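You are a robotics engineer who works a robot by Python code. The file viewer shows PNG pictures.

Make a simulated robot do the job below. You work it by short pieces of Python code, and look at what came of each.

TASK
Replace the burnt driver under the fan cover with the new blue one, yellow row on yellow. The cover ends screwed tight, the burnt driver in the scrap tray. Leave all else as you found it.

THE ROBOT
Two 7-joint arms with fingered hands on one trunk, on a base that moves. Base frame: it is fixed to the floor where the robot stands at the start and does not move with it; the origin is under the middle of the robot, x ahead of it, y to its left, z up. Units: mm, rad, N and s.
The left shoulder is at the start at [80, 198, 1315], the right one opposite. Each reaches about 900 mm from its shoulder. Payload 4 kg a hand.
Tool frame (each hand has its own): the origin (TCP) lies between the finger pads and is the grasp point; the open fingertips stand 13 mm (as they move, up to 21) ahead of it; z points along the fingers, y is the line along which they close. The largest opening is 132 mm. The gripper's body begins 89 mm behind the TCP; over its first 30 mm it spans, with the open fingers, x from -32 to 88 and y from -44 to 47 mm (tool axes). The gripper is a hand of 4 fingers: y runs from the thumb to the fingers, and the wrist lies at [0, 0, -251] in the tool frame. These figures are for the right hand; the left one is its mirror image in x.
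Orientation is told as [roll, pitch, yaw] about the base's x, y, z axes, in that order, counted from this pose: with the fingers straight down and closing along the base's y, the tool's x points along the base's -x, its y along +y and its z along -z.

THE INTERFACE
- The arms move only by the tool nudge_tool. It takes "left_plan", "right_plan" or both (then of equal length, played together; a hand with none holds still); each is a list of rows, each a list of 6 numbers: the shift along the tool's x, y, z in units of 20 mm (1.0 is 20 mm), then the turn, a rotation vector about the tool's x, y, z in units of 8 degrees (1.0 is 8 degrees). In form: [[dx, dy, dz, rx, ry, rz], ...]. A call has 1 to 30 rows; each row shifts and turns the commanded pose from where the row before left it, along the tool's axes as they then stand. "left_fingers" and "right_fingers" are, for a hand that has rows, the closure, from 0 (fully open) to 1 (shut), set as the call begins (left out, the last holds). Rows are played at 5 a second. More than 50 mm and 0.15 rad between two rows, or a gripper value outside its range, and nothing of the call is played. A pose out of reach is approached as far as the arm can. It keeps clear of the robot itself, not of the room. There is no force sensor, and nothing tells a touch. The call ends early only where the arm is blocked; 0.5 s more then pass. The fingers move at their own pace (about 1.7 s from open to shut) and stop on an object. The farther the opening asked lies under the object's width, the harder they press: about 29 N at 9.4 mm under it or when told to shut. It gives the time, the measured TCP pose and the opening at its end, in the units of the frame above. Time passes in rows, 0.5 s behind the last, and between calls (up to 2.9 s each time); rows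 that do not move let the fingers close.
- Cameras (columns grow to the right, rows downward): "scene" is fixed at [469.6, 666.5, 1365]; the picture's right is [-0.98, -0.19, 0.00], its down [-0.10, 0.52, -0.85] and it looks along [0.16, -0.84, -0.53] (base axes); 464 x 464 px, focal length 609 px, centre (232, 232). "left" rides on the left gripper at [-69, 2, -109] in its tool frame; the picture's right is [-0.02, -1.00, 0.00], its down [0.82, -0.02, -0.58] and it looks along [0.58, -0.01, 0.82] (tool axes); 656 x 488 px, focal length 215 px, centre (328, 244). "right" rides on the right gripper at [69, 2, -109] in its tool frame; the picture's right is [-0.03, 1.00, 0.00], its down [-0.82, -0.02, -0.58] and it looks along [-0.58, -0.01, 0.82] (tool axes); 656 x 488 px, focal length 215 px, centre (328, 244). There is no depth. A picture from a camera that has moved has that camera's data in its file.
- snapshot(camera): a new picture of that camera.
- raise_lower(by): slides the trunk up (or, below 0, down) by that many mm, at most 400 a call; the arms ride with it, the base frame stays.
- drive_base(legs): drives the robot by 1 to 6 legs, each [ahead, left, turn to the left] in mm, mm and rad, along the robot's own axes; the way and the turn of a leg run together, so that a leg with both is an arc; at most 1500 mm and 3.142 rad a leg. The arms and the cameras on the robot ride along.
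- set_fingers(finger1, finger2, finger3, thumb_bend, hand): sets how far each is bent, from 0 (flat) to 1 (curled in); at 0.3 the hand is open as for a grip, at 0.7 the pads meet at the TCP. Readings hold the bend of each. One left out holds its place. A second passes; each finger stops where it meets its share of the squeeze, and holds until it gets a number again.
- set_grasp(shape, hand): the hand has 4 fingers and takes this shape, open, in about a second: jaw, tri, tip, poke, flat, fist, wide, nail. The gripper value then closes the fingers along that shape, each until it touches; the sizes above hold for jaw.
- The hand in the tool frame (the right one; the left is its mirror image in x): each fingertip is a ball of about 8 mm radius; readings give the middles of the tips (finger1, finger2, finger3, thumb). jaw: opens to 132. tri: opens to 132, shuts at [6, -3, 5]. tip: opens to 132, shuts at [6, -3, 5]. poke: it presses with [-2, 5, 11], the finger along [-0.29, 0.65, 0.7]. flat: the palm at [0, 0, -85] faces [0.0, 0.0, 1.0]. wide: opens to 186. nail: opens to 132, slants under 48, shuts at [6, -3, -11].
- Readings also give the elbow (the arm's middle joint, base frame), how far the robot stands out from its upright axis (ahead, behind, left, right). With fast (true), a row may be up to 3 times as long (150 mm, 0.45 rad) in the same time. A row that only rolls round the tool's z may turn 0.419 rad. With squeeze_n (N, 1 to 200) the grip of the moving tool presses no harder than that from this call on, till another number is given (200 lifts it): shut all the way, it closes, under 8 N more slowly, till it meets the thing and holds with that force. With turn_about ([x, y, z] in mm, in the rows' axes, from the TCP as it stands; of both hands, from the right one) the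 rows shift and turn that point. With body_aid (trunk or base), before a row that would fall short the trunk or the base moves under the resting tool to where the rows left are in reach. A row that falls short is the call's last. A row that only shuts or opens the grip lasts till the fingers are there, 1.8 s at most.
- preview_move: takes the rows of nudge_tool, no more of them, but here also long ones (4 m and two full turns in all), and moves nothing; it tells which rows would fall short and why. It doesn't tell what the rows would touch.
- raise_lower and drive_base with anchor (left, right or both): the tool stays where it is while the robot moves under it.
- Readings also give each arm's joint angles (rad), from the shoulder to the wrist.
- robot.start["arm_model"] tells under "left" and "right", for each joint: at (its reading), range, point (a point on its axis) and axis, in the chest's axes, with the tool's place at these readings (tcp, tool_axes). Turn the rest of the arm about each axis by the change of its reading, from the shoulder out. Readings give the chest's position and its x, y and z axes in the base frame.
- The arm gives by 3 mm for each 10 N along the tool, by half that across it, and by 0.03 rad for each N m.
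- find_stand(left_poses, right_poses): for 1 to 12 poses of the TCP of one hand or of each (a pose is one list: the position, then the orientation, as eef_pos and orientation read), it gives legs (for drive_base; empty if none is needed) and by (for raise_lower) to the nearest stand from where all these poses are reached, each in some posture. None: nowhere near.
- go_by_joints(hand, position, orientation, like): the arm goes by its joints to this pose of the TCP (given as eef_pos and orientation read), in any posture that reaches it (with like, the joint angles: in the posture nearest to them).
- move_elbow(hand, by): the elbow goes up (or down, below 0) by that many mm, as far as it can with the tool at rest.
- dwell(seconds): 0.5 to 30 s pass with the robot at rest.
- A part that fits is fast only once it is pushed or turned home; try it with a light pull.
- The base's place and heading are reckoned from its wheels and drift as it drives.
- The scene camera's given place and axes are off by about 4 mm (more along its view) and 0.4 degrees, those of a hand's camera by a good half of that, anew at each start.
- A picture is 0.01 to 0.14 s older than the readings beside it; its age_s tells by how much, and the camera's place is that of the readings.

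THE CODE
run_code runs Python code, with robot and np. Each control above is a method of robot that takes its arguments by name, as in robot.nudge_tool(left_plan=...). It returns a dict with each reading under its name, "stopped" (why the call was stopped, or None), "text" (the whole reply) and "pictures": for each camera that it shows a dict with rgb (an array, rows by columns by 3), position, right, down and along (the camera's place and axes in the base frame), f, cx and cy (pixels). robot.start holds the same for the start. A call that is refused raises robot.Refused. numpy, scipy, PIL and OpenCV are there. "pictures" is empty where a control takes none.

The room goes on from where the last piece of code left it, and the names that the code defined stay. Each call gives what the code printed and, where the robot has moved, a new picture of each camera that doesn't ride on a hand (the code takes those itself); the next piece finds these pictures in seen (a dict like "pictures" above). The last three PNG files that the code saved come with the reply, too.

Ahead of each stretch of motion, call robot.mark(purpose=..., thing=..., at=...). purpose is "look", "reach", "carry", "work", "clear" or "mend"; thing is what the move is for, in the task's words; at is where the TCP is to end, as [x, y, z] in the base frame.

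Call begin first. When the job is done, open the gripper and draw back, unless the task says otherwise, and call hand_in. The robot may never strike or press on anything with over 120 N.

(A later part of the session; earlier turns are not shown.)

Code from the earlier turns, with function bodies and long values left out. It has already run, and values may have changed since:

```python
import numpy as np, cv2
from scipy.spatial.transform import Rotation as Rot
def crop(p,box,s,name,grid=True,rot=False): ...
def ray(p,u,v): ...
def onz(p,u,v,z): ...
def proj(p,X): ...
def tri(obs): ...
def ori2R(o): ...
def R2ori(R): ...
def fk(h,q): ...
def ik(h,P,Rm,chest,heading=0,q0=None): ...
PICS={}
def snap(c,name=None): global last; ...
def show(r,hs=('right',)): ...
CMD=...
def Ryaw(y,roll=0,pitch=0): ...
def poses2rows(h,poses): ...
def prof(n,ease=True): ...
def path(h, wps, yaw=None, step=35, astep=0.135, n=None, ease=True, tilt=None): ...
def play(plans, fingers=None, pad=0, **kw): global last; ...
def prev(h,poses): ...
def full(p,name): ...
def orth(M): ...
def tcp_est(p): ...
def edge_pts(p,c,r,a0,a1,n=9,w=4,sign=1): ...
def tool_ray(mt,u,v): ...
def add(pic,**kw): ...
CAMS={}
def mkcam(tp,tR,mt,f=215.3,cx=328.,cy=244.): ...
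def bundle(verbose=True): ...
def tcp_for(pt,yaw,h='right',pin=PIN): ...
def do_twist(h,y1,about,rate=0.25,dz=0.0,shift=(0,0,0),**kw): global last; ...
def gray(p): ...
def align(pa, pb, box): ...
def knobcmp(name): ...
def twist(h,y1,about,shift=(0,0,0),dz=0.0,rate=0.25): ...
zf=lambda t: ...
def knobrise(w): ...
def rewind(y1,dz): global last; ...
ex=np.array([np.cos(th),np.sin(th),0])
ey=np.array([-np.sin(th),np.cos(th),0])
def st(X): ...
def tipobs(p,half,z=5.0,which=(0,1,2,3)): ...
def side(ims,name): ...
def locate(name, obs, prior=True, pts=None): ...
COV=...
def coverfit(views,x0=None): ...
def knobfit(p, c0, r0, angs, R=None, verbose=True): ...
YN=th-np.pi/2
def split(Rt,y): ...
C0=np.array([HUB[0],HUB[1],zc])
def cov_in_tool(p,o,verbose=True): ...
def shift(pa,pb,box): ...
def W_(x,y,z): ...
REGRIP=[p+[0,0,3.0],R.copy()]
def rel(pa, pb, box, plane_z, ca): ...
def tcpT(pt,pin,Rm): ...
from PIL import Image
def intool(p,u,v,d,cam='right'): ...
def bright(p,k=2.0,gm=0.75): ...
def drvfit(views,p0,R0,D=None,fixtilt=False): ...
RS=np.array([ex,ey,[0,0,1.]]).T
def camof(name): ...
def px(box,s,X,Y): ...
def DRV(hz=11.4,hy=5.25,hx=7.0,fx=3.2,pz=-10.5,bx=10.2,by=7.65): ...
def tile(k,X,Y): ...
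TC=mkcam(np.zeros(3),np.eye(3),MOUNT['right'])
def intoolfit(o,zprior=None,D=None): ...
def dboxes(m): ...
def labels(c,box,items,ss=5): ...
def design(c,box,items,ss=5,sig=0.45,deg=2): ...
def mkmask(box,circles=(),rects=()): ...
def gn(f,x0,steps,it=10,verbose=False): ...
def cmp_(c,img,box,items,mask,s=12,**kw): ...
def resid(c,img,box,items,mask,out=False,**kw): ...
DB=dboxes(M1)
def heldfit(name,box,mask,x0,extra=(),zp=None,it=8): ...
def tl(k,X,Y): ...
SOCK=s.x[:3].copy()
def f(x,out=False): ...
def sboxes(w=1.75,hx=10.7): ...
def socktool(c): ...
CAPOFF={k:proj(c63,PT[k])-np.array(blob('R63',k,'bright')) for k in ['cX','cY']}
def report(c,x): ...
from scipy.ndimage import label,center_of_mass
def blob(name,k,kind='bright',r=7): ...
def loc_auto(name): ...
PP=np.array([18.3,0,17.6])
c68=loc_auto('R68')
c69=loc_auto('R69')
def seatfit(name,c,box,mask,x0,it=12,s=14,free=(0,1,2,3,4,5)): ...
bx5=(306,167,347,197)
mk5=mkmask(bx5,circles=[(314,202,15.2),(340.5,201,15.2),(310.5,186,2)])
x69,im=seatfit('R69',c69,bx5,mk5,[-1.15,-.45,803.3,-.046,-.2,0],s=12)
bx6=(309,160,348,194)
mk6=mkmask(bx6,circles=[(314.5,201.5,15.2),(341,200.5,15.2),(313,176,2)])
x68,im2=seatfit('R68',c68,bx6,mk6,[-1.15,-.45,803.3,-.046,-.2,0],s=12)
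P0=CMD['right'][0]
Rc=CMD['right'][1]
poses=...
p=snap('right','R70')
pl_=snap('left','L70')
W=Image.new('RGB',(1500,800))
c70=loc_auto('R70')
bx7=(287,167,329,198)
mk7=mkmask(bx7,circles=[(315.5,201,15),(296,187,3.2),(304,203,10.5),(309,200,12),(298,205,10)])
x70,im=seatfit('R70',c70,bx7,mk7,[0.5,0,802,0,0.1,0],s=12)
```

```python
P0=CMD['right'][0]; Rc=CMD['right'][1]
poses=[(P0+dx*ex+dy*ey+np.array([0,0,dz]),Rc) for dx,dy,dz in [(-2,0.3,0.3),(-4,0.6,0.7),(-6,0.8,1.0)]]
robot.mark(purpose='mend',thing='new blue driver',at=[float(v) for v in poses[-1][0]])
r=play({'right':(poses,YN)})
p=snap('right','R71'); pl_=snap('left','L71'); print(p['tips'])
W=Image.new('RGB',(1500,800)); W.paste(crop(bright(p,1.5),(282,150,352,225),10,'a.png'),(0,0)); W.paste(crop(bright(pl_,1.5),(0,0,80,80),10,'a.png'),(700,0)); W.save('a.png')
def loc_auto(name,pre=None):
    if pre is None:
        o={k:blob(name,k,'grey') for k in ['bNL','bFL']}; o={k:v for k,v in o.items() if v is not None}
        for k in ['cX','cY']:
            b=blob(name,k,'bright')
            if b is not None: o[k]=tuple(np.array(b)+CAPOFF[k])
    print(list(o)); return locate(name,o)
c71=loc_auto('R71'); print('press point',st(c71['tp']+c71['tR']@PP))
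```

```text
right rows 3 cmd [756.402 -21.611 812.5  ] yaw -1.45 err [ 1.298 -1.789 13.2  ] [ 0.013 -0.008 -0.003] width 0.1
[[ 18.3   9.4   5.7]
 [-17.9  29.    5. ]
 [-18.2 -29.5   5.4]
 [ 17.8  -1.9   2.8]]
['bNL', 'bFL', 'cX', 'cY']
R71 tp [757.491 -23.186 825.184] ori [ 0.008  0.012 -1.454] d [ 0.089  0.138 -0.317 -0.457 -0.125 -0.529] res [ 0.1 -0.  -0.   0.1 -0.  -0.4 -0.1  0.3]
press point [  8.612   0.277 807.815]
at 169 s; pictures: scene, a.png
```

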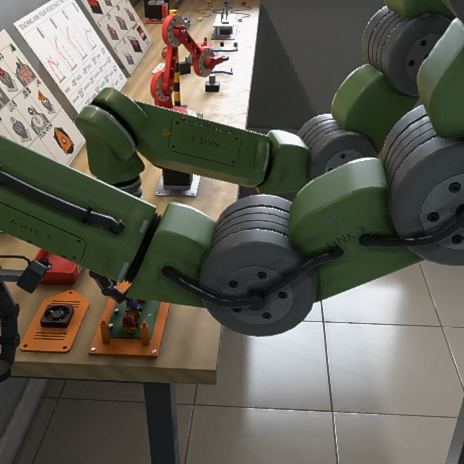

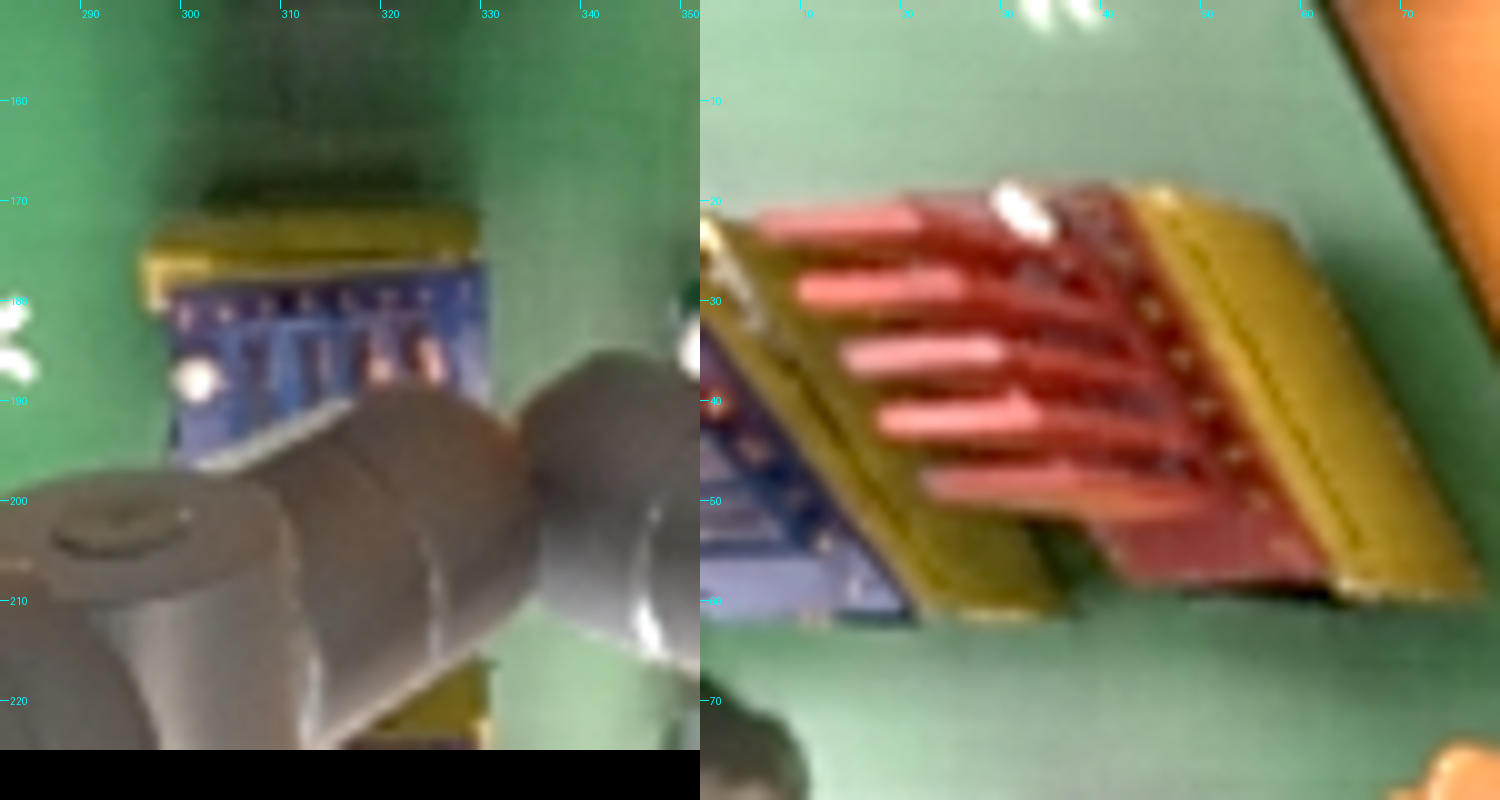

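```python
bx7=(293,168,335,200); mk7=mkmask(bx7,circles=[(321.5,202.5,15),(301.8,188,3.2),(309,204,10.5),(315,201.5,12),(303,206,10),(345,199,15)])
x71,im=seatfit('R71',c71,bx7,mk7,x70,s=12); im.save('a.png')
for nm,c,t in [('R69',c69,PICS['R69']['tips']),('R70',c70,PICS['R70']['tips']),('R71',c71,PICS['R71']['tips'])]:
    print(nm,'thumb',st(c['tp']+c['tR']@t[3]),'f1',st(c['tp']+c['tR']@t[0]),'f2',st(c['tp']+c['tR']@t[1]),'f3',st(c['tp']+c['tR']@t[2]))
for x in (x69,x70,x71):
    R=Rot.from_rotvec(x[3:]).as_matrix(); print([np.round(x[:3]+R@np.array(v),1).tolist() for v in [(-7,0,12.2),(7,0,12.2),(-10,0,0),(10,0,0),(-8.9,0,-9.8),(8.9,0,-9.8)]])
```

```text
R71 station pose [  0.909   0.127 803.554   0.063   0.112   0.006] sd [0.038 0.085 0.216 0.011 0.005 0.004] rms 10.2
R69 thumb [ -7.255  -0.487 823.238] f1 [  7.246   0.089 822.842] f2 [ 28.977 -36.043 821.692] f3 [-29.524 -36.228 821.297]
R70 thumb [  7.937   0.035 821.845] f1 [ 20.834  -1.295 821.671] f2 [ 41.445 -36.941 821.001] f3 [-17.054 -37.084 820.389]
R71 thumb [  6.587  -0.399 822.591] f1 [ 17.913   0.087 819.791] f2 [ 37.352 -36.204 820.2  ] f3 [-21.144 -36.244 819.315]
[[-10.1, 0.3, 814.2], [3.7, 0.3, 816.8], [-10.8, 0.0, 801.7], [8.9, -0.0, 805.3], [-7.9, -0.2, 792.2], [9.6, -0.2, 795.5]]
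[[-4.9, -0.8, 815.5], [9.0, -0.5, 813.9], [-9.3, -0.3, 803.8], [10.6, 0.2, 801.5], [-9.3, 0.2, 793.9], [8.4, 0.6, 791.9]]
[[-4.7, -0.7, 816.4], [9.2, -0.6, 814.9], [-9.0, 0.0, 804.7], [10.8, 0.2, 802.4], [-9.0, 0.7, 794.8], [8.7, 0.8, 792.8]]
at 169 s; pictures: a.png
```

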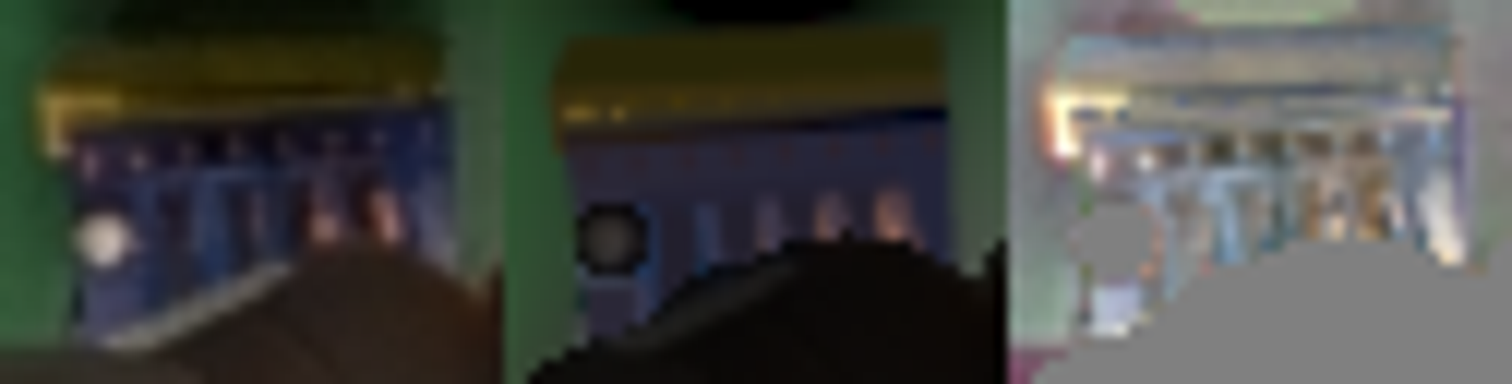

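```python
P0=CMD['right'][0]; Rc=CMD['right'][1]
B=np.array([748.386,-23.998,0])+1.4*ey
def at_(x,z): return B+(x+1.345)*ex+np.array([0,0,z])
print(st(P0)-st(at_(0,0)))
poses=[(at_(x,z),Rc) for x,z in [(8.5,819),(10,826),(10,832),(8.2,835),(6.4,833),(6.4,828.5),(5.6,824),(4.3,819.5),(3.1,815.5),(2.4,812.5)]]
robot.mark(purpose='mend',thing='new blue driver',at=[float(v) for v in poses[-1][0]])
r=play({'right':(poses,YN)})
p=snap('right','R72'); pl_=snap('left','L72'); print(p['tips'])
W=Image.new('RGB',(1500,800)); W.paste(crop(bright(p,1.5),(287,150,357,225),10,'a.png'),(0,0)); W.paste(crop(bright(pl_,1.5),(0,0,80,80),10,'a.png'),(700,0)); W.save('a.png')
c72=loc_auto('R72'); t=p['tips']; print('thumb',st(c72['tp']+c72['tR']@t[3]),'f1',st(c72['tp']+c72['tR']@t[0]))
```

```text
[  6.901   0.002 812.5  ]
right rows 10 cmd [751.935 -22.156 812.5  ] yaw -1.45 err [-0.535 -2.044 11.8  ] [ 0.015 -0.003 -0.005] width 0.1
[[ 17.7   8.5   4.7]
 [-17.9  29.    5. ]
 [-18.2 -29.5   5.4]
 [ 18.7  -4.4   4.7]]
['bNL', 'bFL', 'cX', 'cY']
R72 tp [751.858 -23.58  824.97 ] ori [ 0.005  0.016 -1.454] d [-0.058  0.22   0.308  0.112 -0.09   0.309] res [-0.   0.1  0.  -0.   0.  -0.1 -0.1  0.1]
thumb [ -1.553   0.837 820.545] f1 [ 11.342  -0.216 820.589]
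at 172 s; pictures: scene, a.png
```

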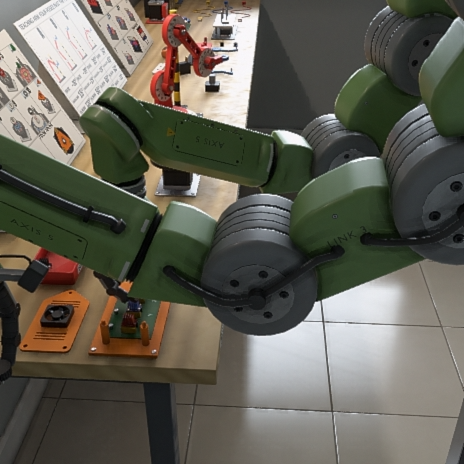

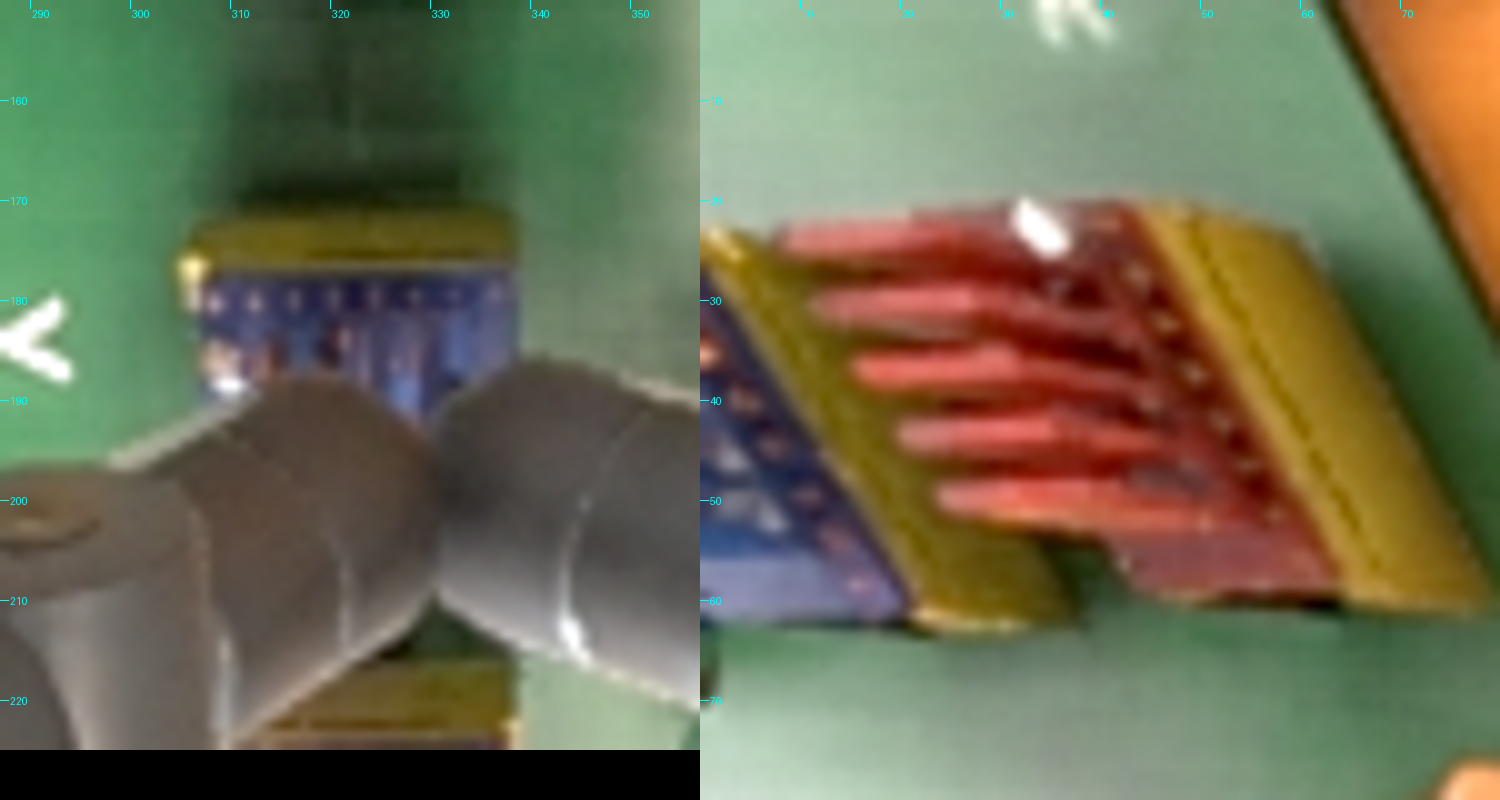

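```python
bx7=(301,168,343,196); mk7=mkmask(bx7,circles=[(317.5,201.5,15),(309,187,3.4),(306,203,11),(311,201,12.5),(342,200,15)])
x72,im=seatfit('R72',c72,bx7,mk7,[0,0,801.5,0,0.03,0],s=12); im.save('a.png')
W=Image.new('RGB',(1500,1000))
W.paste(crop(bright(PICS['R72'],1.6),(296,105,346,245),7,'b.png'),(0,0))
W.paste(crop(bright(PICS['L72'],1.7),(0,15,82,70),14,'b.png'),(352,0)); W.save('b.png')
ps=snap('scene','S72'); crop(bright(ps,1.8),(110,290,160,340),18,'c.png')
```

```text
R72 station pose [  0.013  -0.078 800.264  -0.008   0.011  -0.029] sd [0.042 0.04  0.123 0.006 0.005 0.004] rms 8.5
at 172 s; pictures: a.png, b.png, c.png
```

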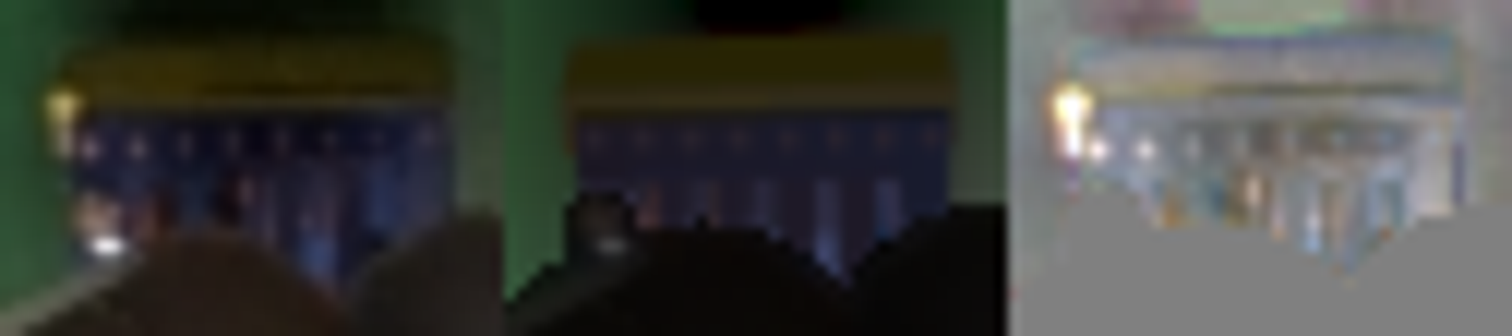

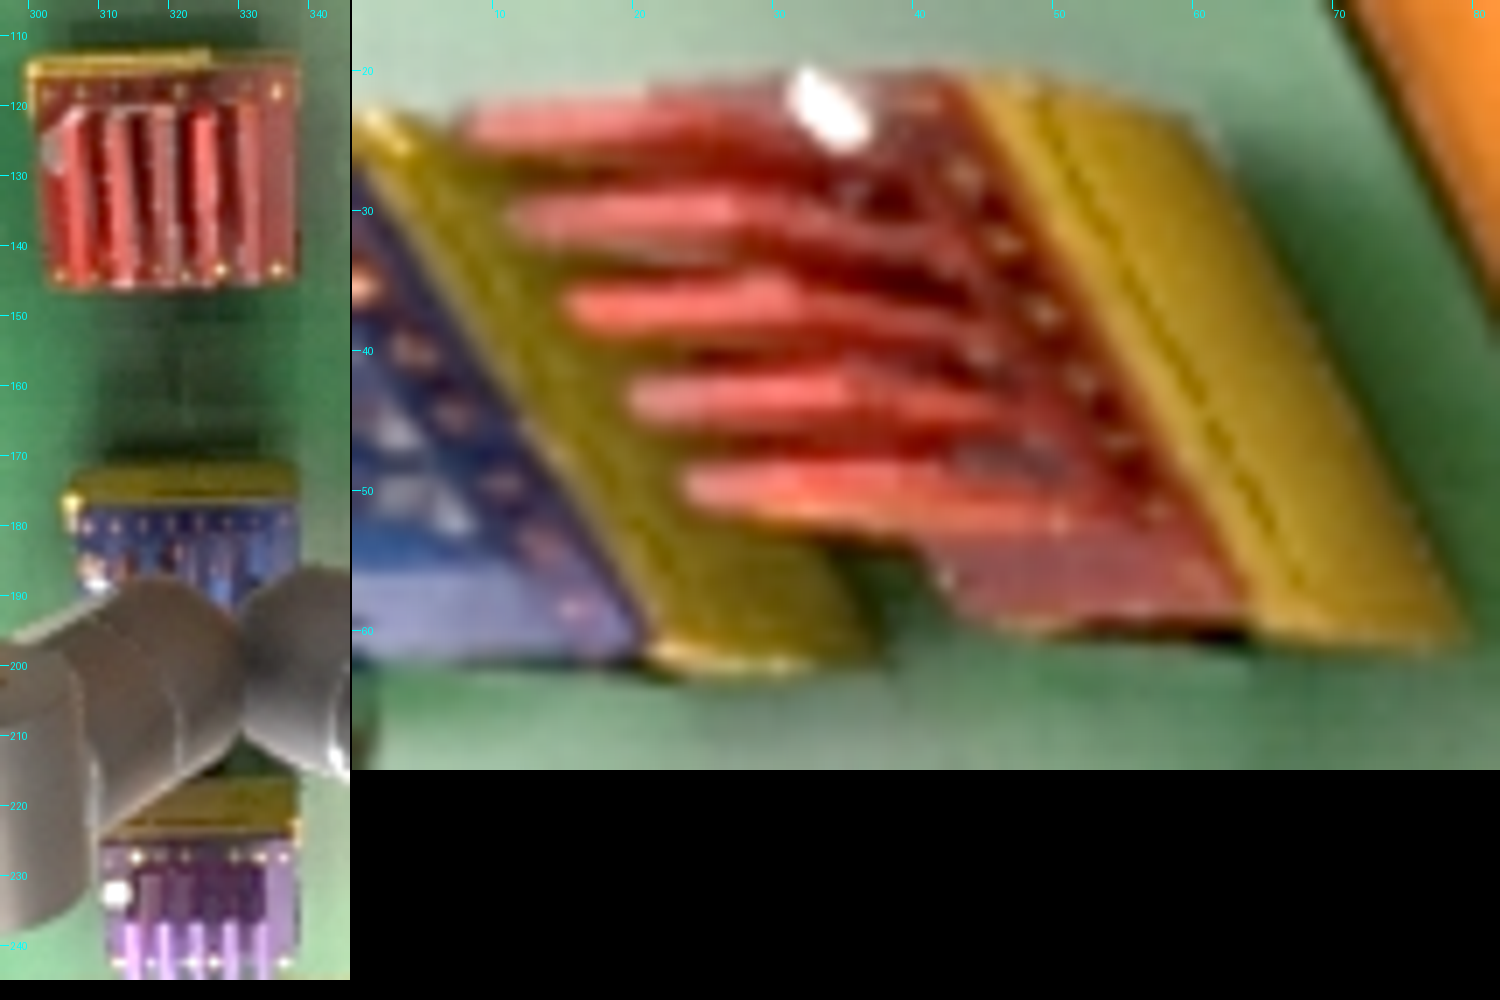

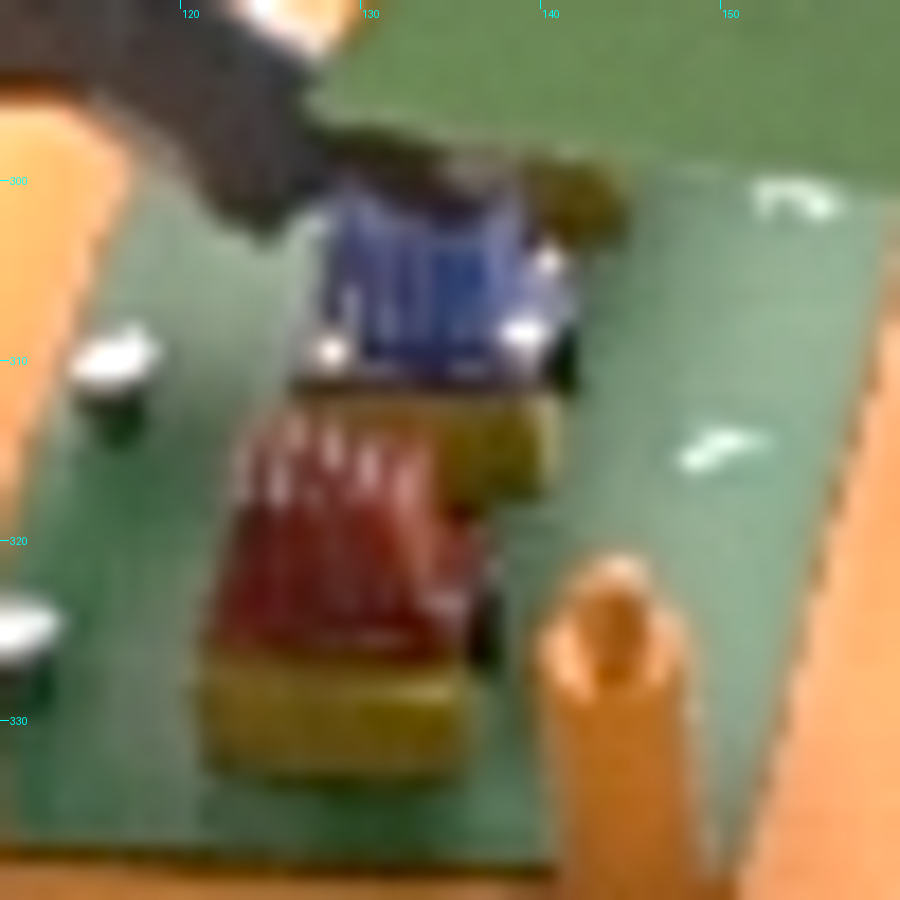

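```python
Rc=CMD['right'][1]
poses=[(at_(x,z),Rc) for x,z in [(3.2,817),(4.8,823),(5.6,831),(6.5,839),(8,844)]]
robot.mark(purpose='clear',thing='new blue driver',at=[float(v) for v in poses[-1][0]])
r=play({'right':(poses,YN)})
robot.mark(purpose='reach',thing='fan cover',at=[float(v) for v in REGRIP[0]])
r=robot.set_grasp(shape='jaw',hand='right'); last=r; print(r['right_fingertips'])
p=snap('right','R73'); pl_=snap('left','L73')
W=Image.new('RGB',(1500,1000))
W.paste(crop(bright(p,1.5),(292,105,346,240),7,'b.png'),(0,0))
W.paste(crop(bright(pl_,1.6),(0,10,78,68),14,'b.png'),(390,0)); W.save('b.png')
Image.fromarray(p['rgb']).resize((1312,976),Image.BICUBIC).save('r.png')
c73=loc_auto('R73'); print(REGRIP); print({k:np.round(v,1).tolist() for k,v in COV.items()})
```

```text
right rows 5 cmd [757.494 -21.48  844.   ] yaw -1.45 err [-1.094 -1.42   3.3  ] [ 0.002  0.    -0.005] width 0.1
[[17.9, 72.8, 5.9], [-18.2, 73.6, 5.8], [-18.8, -73.3, 4.9], [17.6, -73.4, 5.9]]
['bNL', 'bFL', 'cX', 'cY']
R73 tp [756.781 -22.189 847.058] ori [ 0.     0.001 -1.455] d [ 0.05   0.837 -0.154  0.065 -0.059  0.472] res [-0.1  0.2  0.1  0.   0.2 -0.4 -0.3  0.1]
[array([857.28 ,  20.349, 795.801]), array([[-0.121,  0.993,  0.   ],
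       [ 0.993,  0.121,  0.   ],
       [ 0.   ,  0.   , -1.   ]])]
{'hN': [-28.2, 60.1, 0.0], 'hF': [28.2, 60.1, 0.0], 't1n': [-21.9, 44.1, 0.0], 't1f': [21.9, 44.1, 0.0], 't3n': [-21.9, 32.1, 0.0], 't3f': [21.9, 32.1, 0.0], 's1n': [-21.9, -42.0, 0.0], 's1f': [21.9, -42.0, 0.0], 's3n': [-21.9, -30.0, 0.0], 's3f': [21.9, -30.0, 0.0], 'hub': [0.0, 0.0, 10.3], 'hS': [0.0, -64.2, 0.0]}
at 174 s; pictures: scene, b.png, r.png
```

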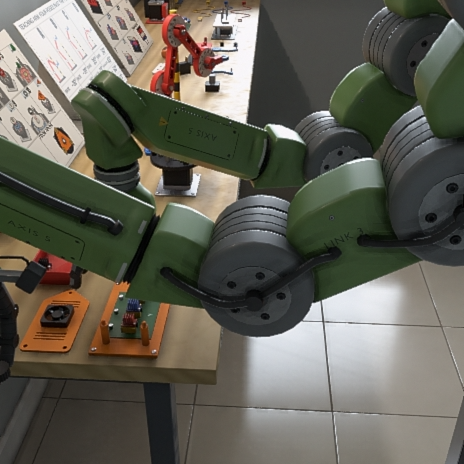

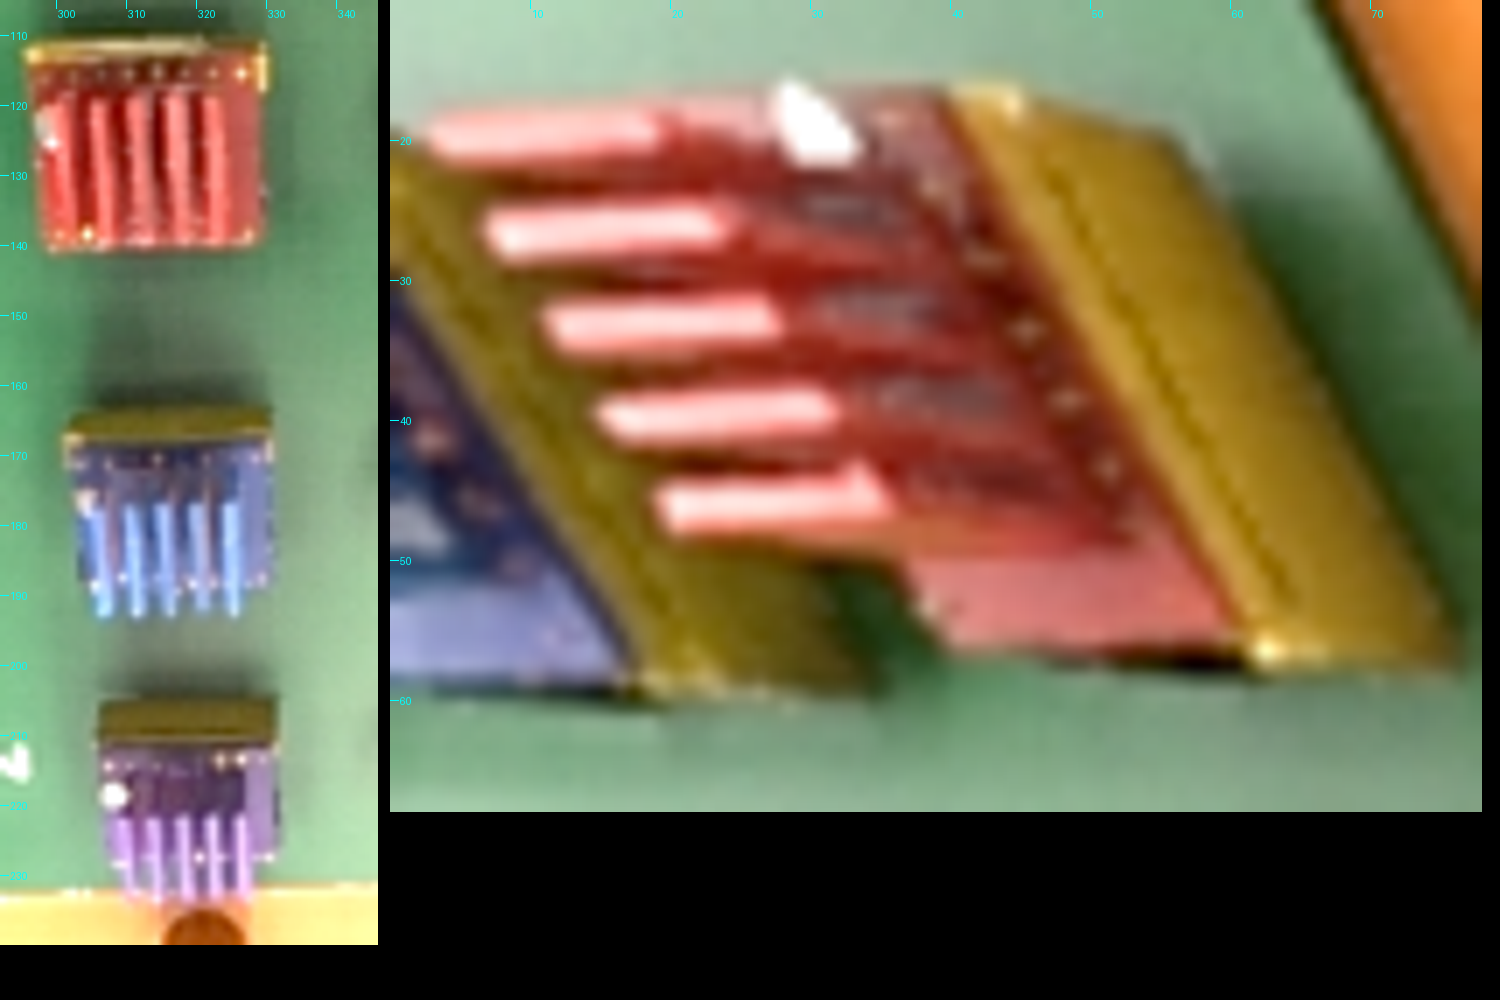

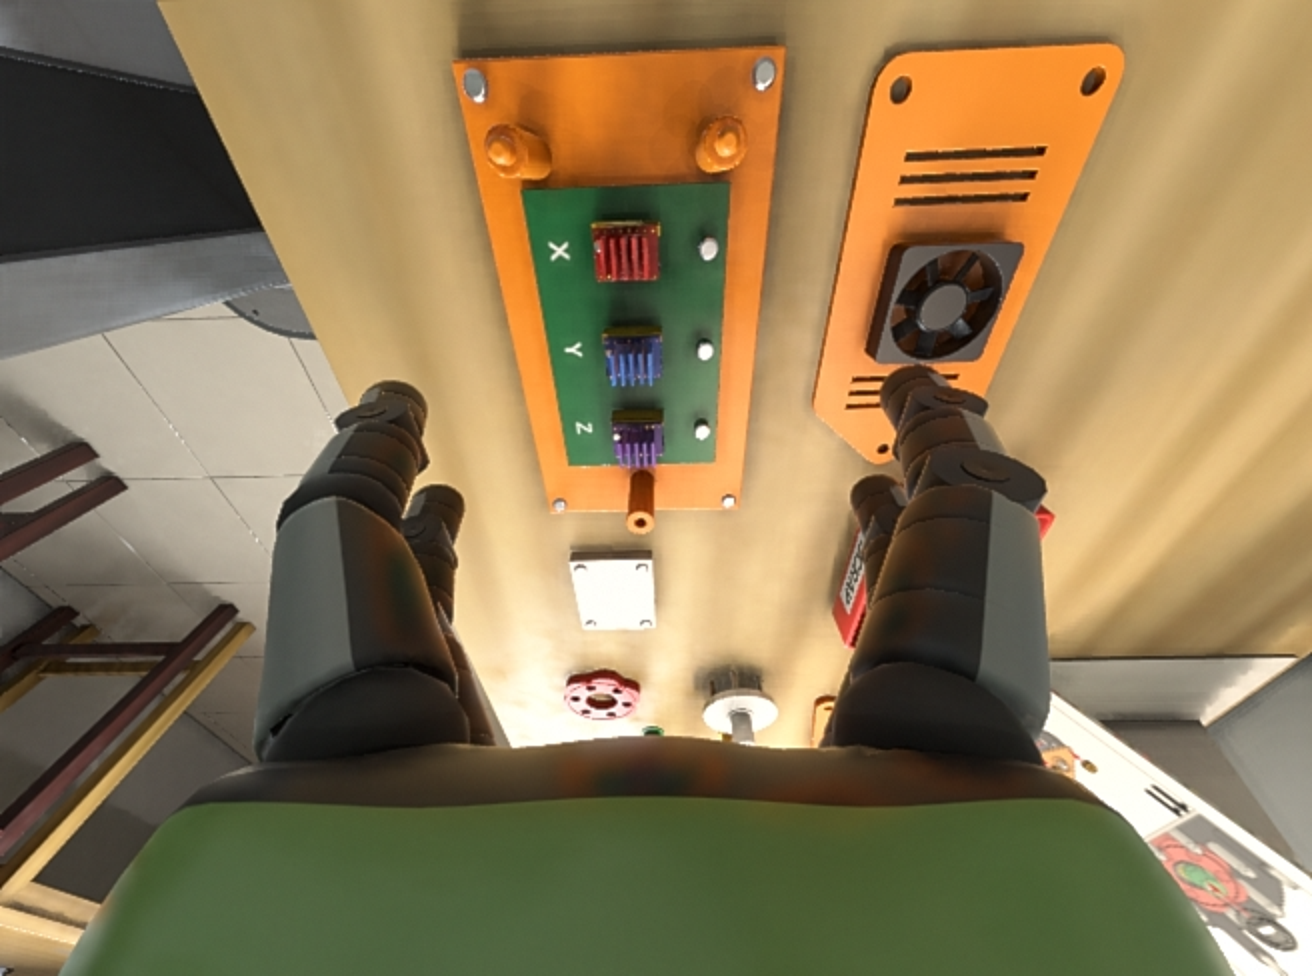

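```python
def seatfit2(name,c,box,mask,x0,y0,free=(0,1,2,3,4,5),s=10,others=()):
    img=PICS[name]['rgb']; x0=np.array(x0,float); free=list(free)
    def full_(y): x=x0.copy(); x[free]=y; return x
    def it_(x): return [(W_(*x[:3]),RS@Rot.from_rotvec(x[3:6]).as_matrix(),DB),(SOCK+y0*ey,RS,sboxes())]+list(others)
    y,sd,rms=gn(lambda y: resid(c,img,box,it_(full_(y)),mask),x0[free],np.array([.12,.12,.3,.012,.012,.012])[free],it=10); x=full_(y)
    print(name,y0,'pose',x,'sd',sd,'rms',round(rms,1)); return x,cmp_(c,img,box,it_(x),mask,s=s)
ims=[]
for y0,box,pot in [(34,(292,107,334,145),(299,123.5)),(0,(298,159,335,197),(304.3,176.5)),(-34,(302,201,335,231),(308,218.5))]:
    m=mkmask(box,circles=[pot+(2.8,)])
    x,im=seatfit2('R73',c73,box,m,[-.08,y0-.03,801.3,0,0,0],y0); ims.append(im)
    if y0!=34: seatfit2('R73',c73,box,m,[-.08,y0-.03,801.3,0,0,0],y0,free=(2,4))
# side view from the left camera: overlay the seated pose for X and Y
cl=camof('L73'); box=(0,12,80,66)
def rn(B,sfx): return [(n+sfx,a,b) for n,a,b in B]
def itL(x): return [(W_(-.08,33.97,801.2),RS,rn(DB,'X')),(SOCK+34*ey,RS,rn(sboxes(),'X')),(W_(-.08,-.03,x[2]),RS@Rot.from_rotvec([0,x[3],0]).as_matrix(),DB),(SOCK,RS,sboxes())]
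def cL(x): c=dict(cl); c['position']=cl['position']+x[0]*ex+x[1]*ey+np.array([0,0,x[4]]); return c
m=mkmask(box,circles=[(30,19,4)])
x,sd,rms=gn(lambda x: resid(cL(x),PICS['L73']['rgb'],box,itL(x),m,sig=0.7),[0,0,801.2,0,0],[.2,.3,.25,.015,.3],it=12); print('left view: Y z, lean',x,sd,rms)
ims.append(cmp_(cL(x),PICS['L73']['rgb'],box,itL(x),m,s=6,sig=0.7))
W=Image.new('RGB',(1450,1420)); y=0
for im in ims: W.paste(im,(0,y)); y+=im.size[1]+4
W.save('a.png')
```

```text
R73 34 pose [ -0.074  33.698 800.964  -0.013  -0.007   0.001] sd [0.016 0.018 0.063 0.002 0.002 0.001] rms 15.1
R73 0 pose [  0.241  -0.5   800.538  -0.022  -0.025   0.013] sd [0.023 0.052 0.138 0.004 0.002 0.002] rms 11.8
R73 0 pose [ -0.08   -0.03  801.312   0.      0.005   0.   ] sd [0.074 0.001] rms 12.4
R73 -34 pose [  0.116 -34.065 801.441  -0.016  -0.017   0.008] sd [0.029 0.07  0.137 0.004 0.003 0.003] rms 12.2
R73 -34 pose [ -0.08  -34.03  801.168   0.     -0.003   0.   ] sd [0.064 0.001] rms 12.4
left view: Y z, lean [  0.52   -0.582 800.642   0.001  -0.002] [0.015 0.062 0.077 0.01  0.062] 13.48440946078725
at 174 s; pictures: a.png
```

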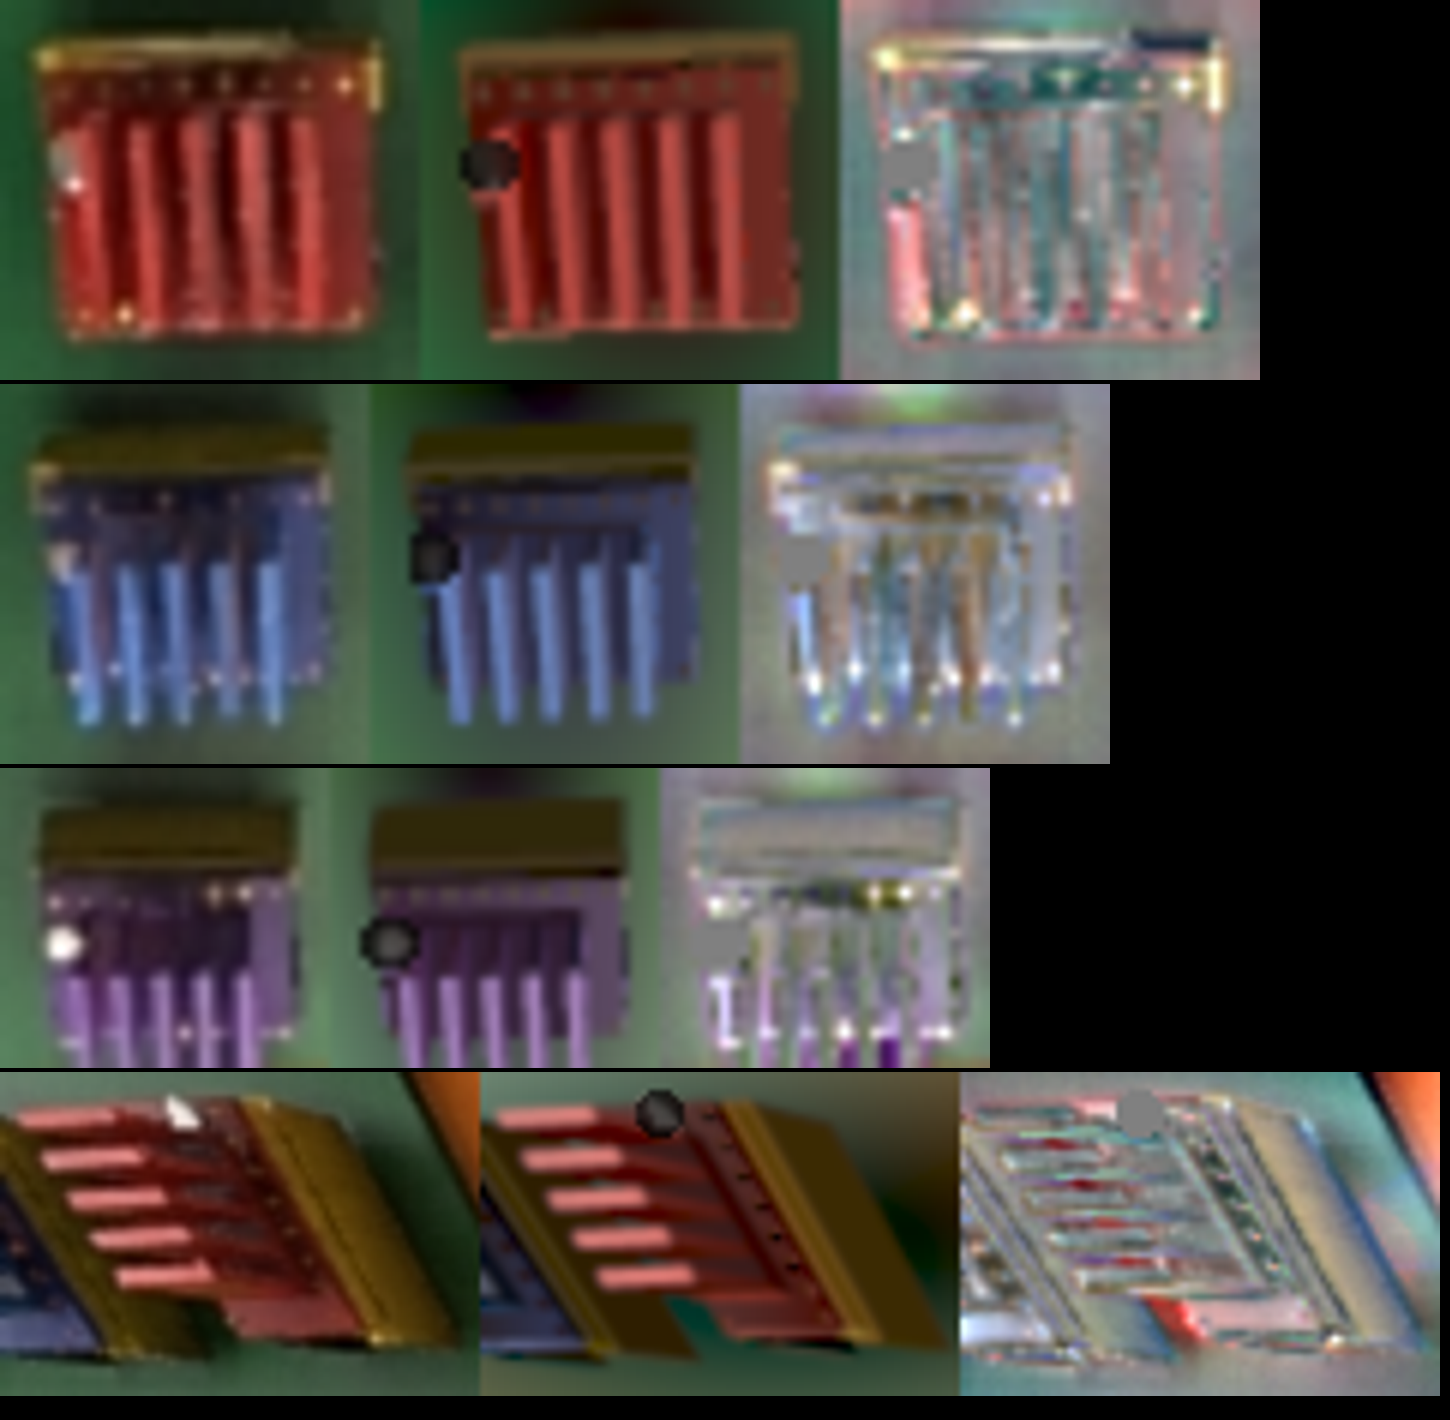

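```python
def darkblob(p,u,v,r=9,thr=0.55):
    a=p['rgb'][int(v)-r:int(v)+r+1,int(u)-r:int(u)+r+1].astype(float)[...,0]; ref=np.percentile(a,85)
    l,n=label(a<thr*ref); j=l[r,r]
    from scipy.ndimage import binary_fill_holes
    cy,cx=center_of_mass(binary_fill_holes(l==j)); return (int(u)-r+cx+.5,int(v)-r+cy+.5)
p=PICS['R73']
o={'hN':darkblob(p,450,45,11),'hF':darkblob(p,546.5,40.5,11),'hS':darkblob(p,441,224,6),'hub':(472,152)}; print(o)
print(C0); t,R=coverfit([(c73,o)],x0=np.r_[112,12,-37.5,0,0,0]); print(t,st(t))
for k in ['hN','hF','hS']: print(k,st(onz(c73,*o[k],784.4)))
print('regrip true centre',st(CAMS['R34']['tp']+CAMS['R34']['tR']@np.array([-0.27,-0.97,13.6])), CAMS['R34']['tp']-REGRIP[0])
P0=CMD['right'][0]; hov=REGRIP[0]+np.array([0,0,16.])
pl=path('right',[(805,-3,849),hov+np.array([-6,-2,16]),hov],yaw=YN,step=30); print(len(pl[0])); prev('right',pl[0])
```

```text
{'hN': (np.float64(450.22727272727275), np.float64(45.48989898989899)), 'hF': (np.float64(546.2244897959183), np.float64(41.40816326530612)), 'hS': (np.float64(441.5), np.float64(224.5)), 'hub': (472, 152)}
[746.848  -5.782 821.59 ]
cover [113.28   12.512 -39.573  -0.032  -0.048  -0.011] res [-0.2 -0.4  0.   0.3  0.4 -0.2 -0.2  0.3]
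[857.79   20.312 782.017] [113.204  12.832 782.017]
hN [ 83.545  72.326 784.4  ]
hF [139.808  72.392 784.4  ]
hS [111.854 -51.346 784.4  ]
regrip true centre [111.491  12.394 784.578] [-0.255 -0.295  2.381]
6
every row is in reach
right fingertips at the last pose, as now bent (base frame): [[927.0, 46.0, 808.0], [931.0, 10.0, 809.0], [785.0, -7.0, 809.0], [780.0, 28.0, 809.0]]
at 174 s; pictures: scene
```

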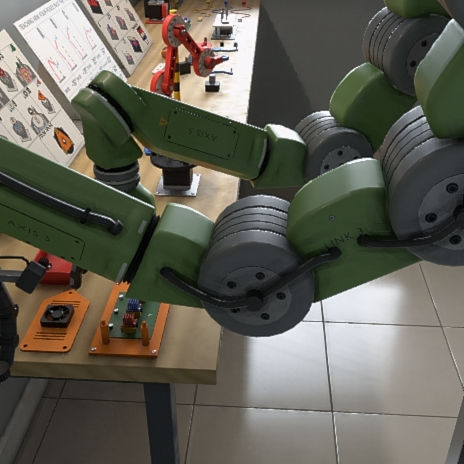

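```python
GC=REGRIP[0]+0.6*ex+0.1*ey
pl=path('right',[(808,-2,849),GC+np.array([-5,-1.5,34]),GC+np.array([0,0,15]),GC],yaw=YN,n=10)
robot.mark(purpose='reach',thing='fan cover',at=[float(v) for v in GC])
r=play({'right':pl},fingers={'right':0.51})
p=snap('right','R74'); print(p['tips'])
Image.fromarray(p['rgb']).resize((1312,976),Image.BICUBIC).save('r.png')
def covobs(p,guess,radii={'hN':12,'hF':12,'hS':6}): return {k:darkblob(p,*guess[k],radii[k]) for k in radii}
g34={'hN':(266,117),'hF':(379,113.5),'hS':(328.7,289.2)}
o34=covobs(PICS['R34'],g34); o74=covobs(p,g34); print(o34,o74)
def cov2(p,o,z=13.6):
    P={k:onz(dict(TC,position=TC['position']),*uv,z) for k,uv in o.items()}; return {k:np.round(v[:2],2).tolist() for k,v in P.items()}
print(cov2(PICS['R34'],o34)); print(cov2(p,o74))
```

```text
right rows 10 cmd [857.864  20.521 795.801] yaw -1.45 err [ 1.336 -0.621  9.699] [ 0.011 -0.024 -0.007] width 63.6
[[ 17.8  38.4   3.4]
 [-18.   40.5   5.5]
 [-18.1 -40.1   4.6]
 [ 18.8 -40.4   4.9]]
{'hN': (np.float64(266.36567164179104), np.float64(117.64179104477611)), 'hF': (np.float64(379.02941176470586), np.float64(113.88970588235294)), 'hS': (np.float64(329.0), np.float64(289.25))} {'hN': (np.float64(266.5), np.float64(117.5)), 'hF': (np.float64(379.796875), np.float64(112.140625)), 'hS': (np.float64(328.20440251572325), np.float64(289.17295597484275))}
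{'hN': [59.45, -29.11], 'hF': [59.6, 26.76], 'hS': [-64.16, -0.81]}
{'hN': [59.51, -29.03], 'hF': [60.33, 27.05], 'hS': [-64.05, -1.47]}
at 177 s; pictures: scene, r.png
```

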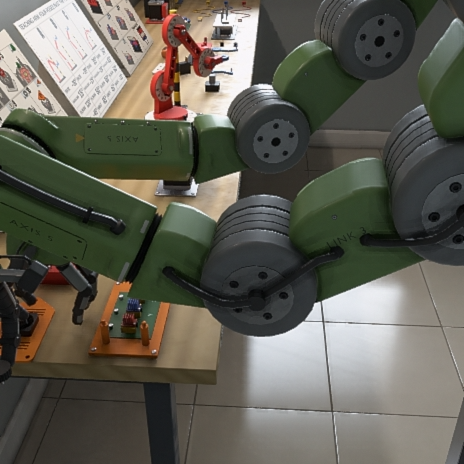

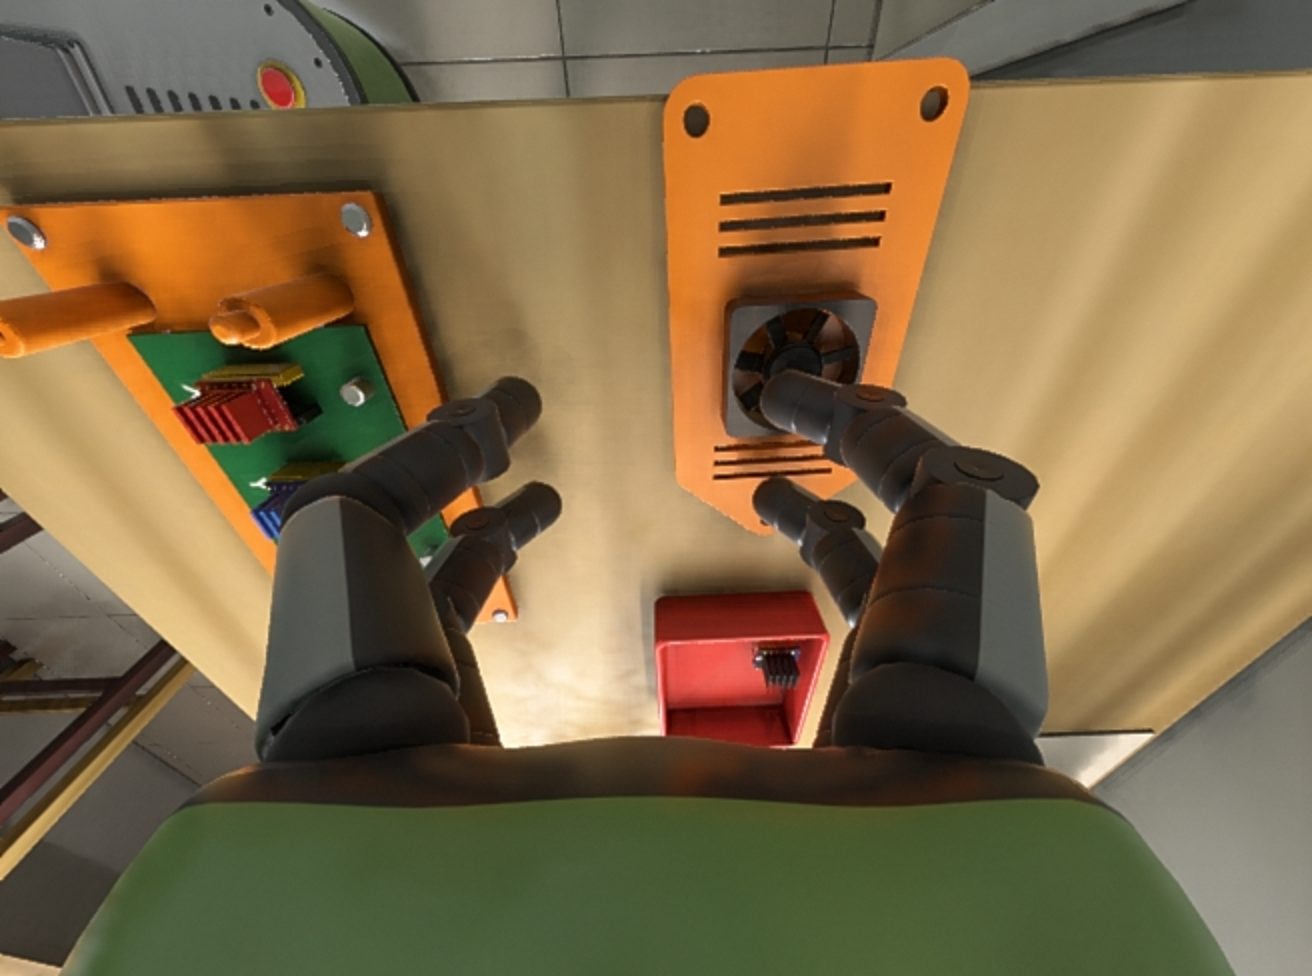

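```python
P0=CMD['right'][0]
robot.mark(purpose='mend',thing='fan cover',at=[float(v) for v in P0+np.array([0,0,32.])])
r=play({'right':path('right',[P0+np.array([0,0,32.])],n=4)})
p=snap('right','R75'); Image.fromarray(p['rgb']).resize((1312,976),Image.BICUBIC).save('r.png')
pl_=snap('left','L75'); Image.fromarray(pl_['rgb']).resize((1312,976),Image.BICUBIC).save('l.png')
c74=loc_auto('R74'); c75=loc_auto('R75')
o={'hN':darkblob(PICS['R74'],348,59.7,13),'hF':darkblob(PICS['R74'],467,52,13)}
for k in o: print(k,st(onz(c74,*o[k],784.4)))
```

```text
right rows 4 cmd [857.864  20.521 827.801] yaw -1.45 err [-2.164 -1.621  0.899] [ 0.    -0.002 -0.005] width 64.5
['bNL', 'bFL']
R74 tp [860.423  20.442 807.08 ] ori [ 0.025  0.009 -1.456] d [0.559 0.623 0.853 0.144 1.01  0.334] res [-0.1  0.2  0.2 -0.2]
['bNL', 'bFL']
R75 tp [857.064  19.572 829.75 ] ori [ 0.001  0.002 -1.455] d [0.362 0.63  0.595 0.178 0.646 0.401] res [-0.1  0.2  0.1 -0.2]
hN [128.665  93.801 784.4  ]
hF [184.881  95.174 784.4  ]
at 178 s; pictures: scene, r.png, l.png
```

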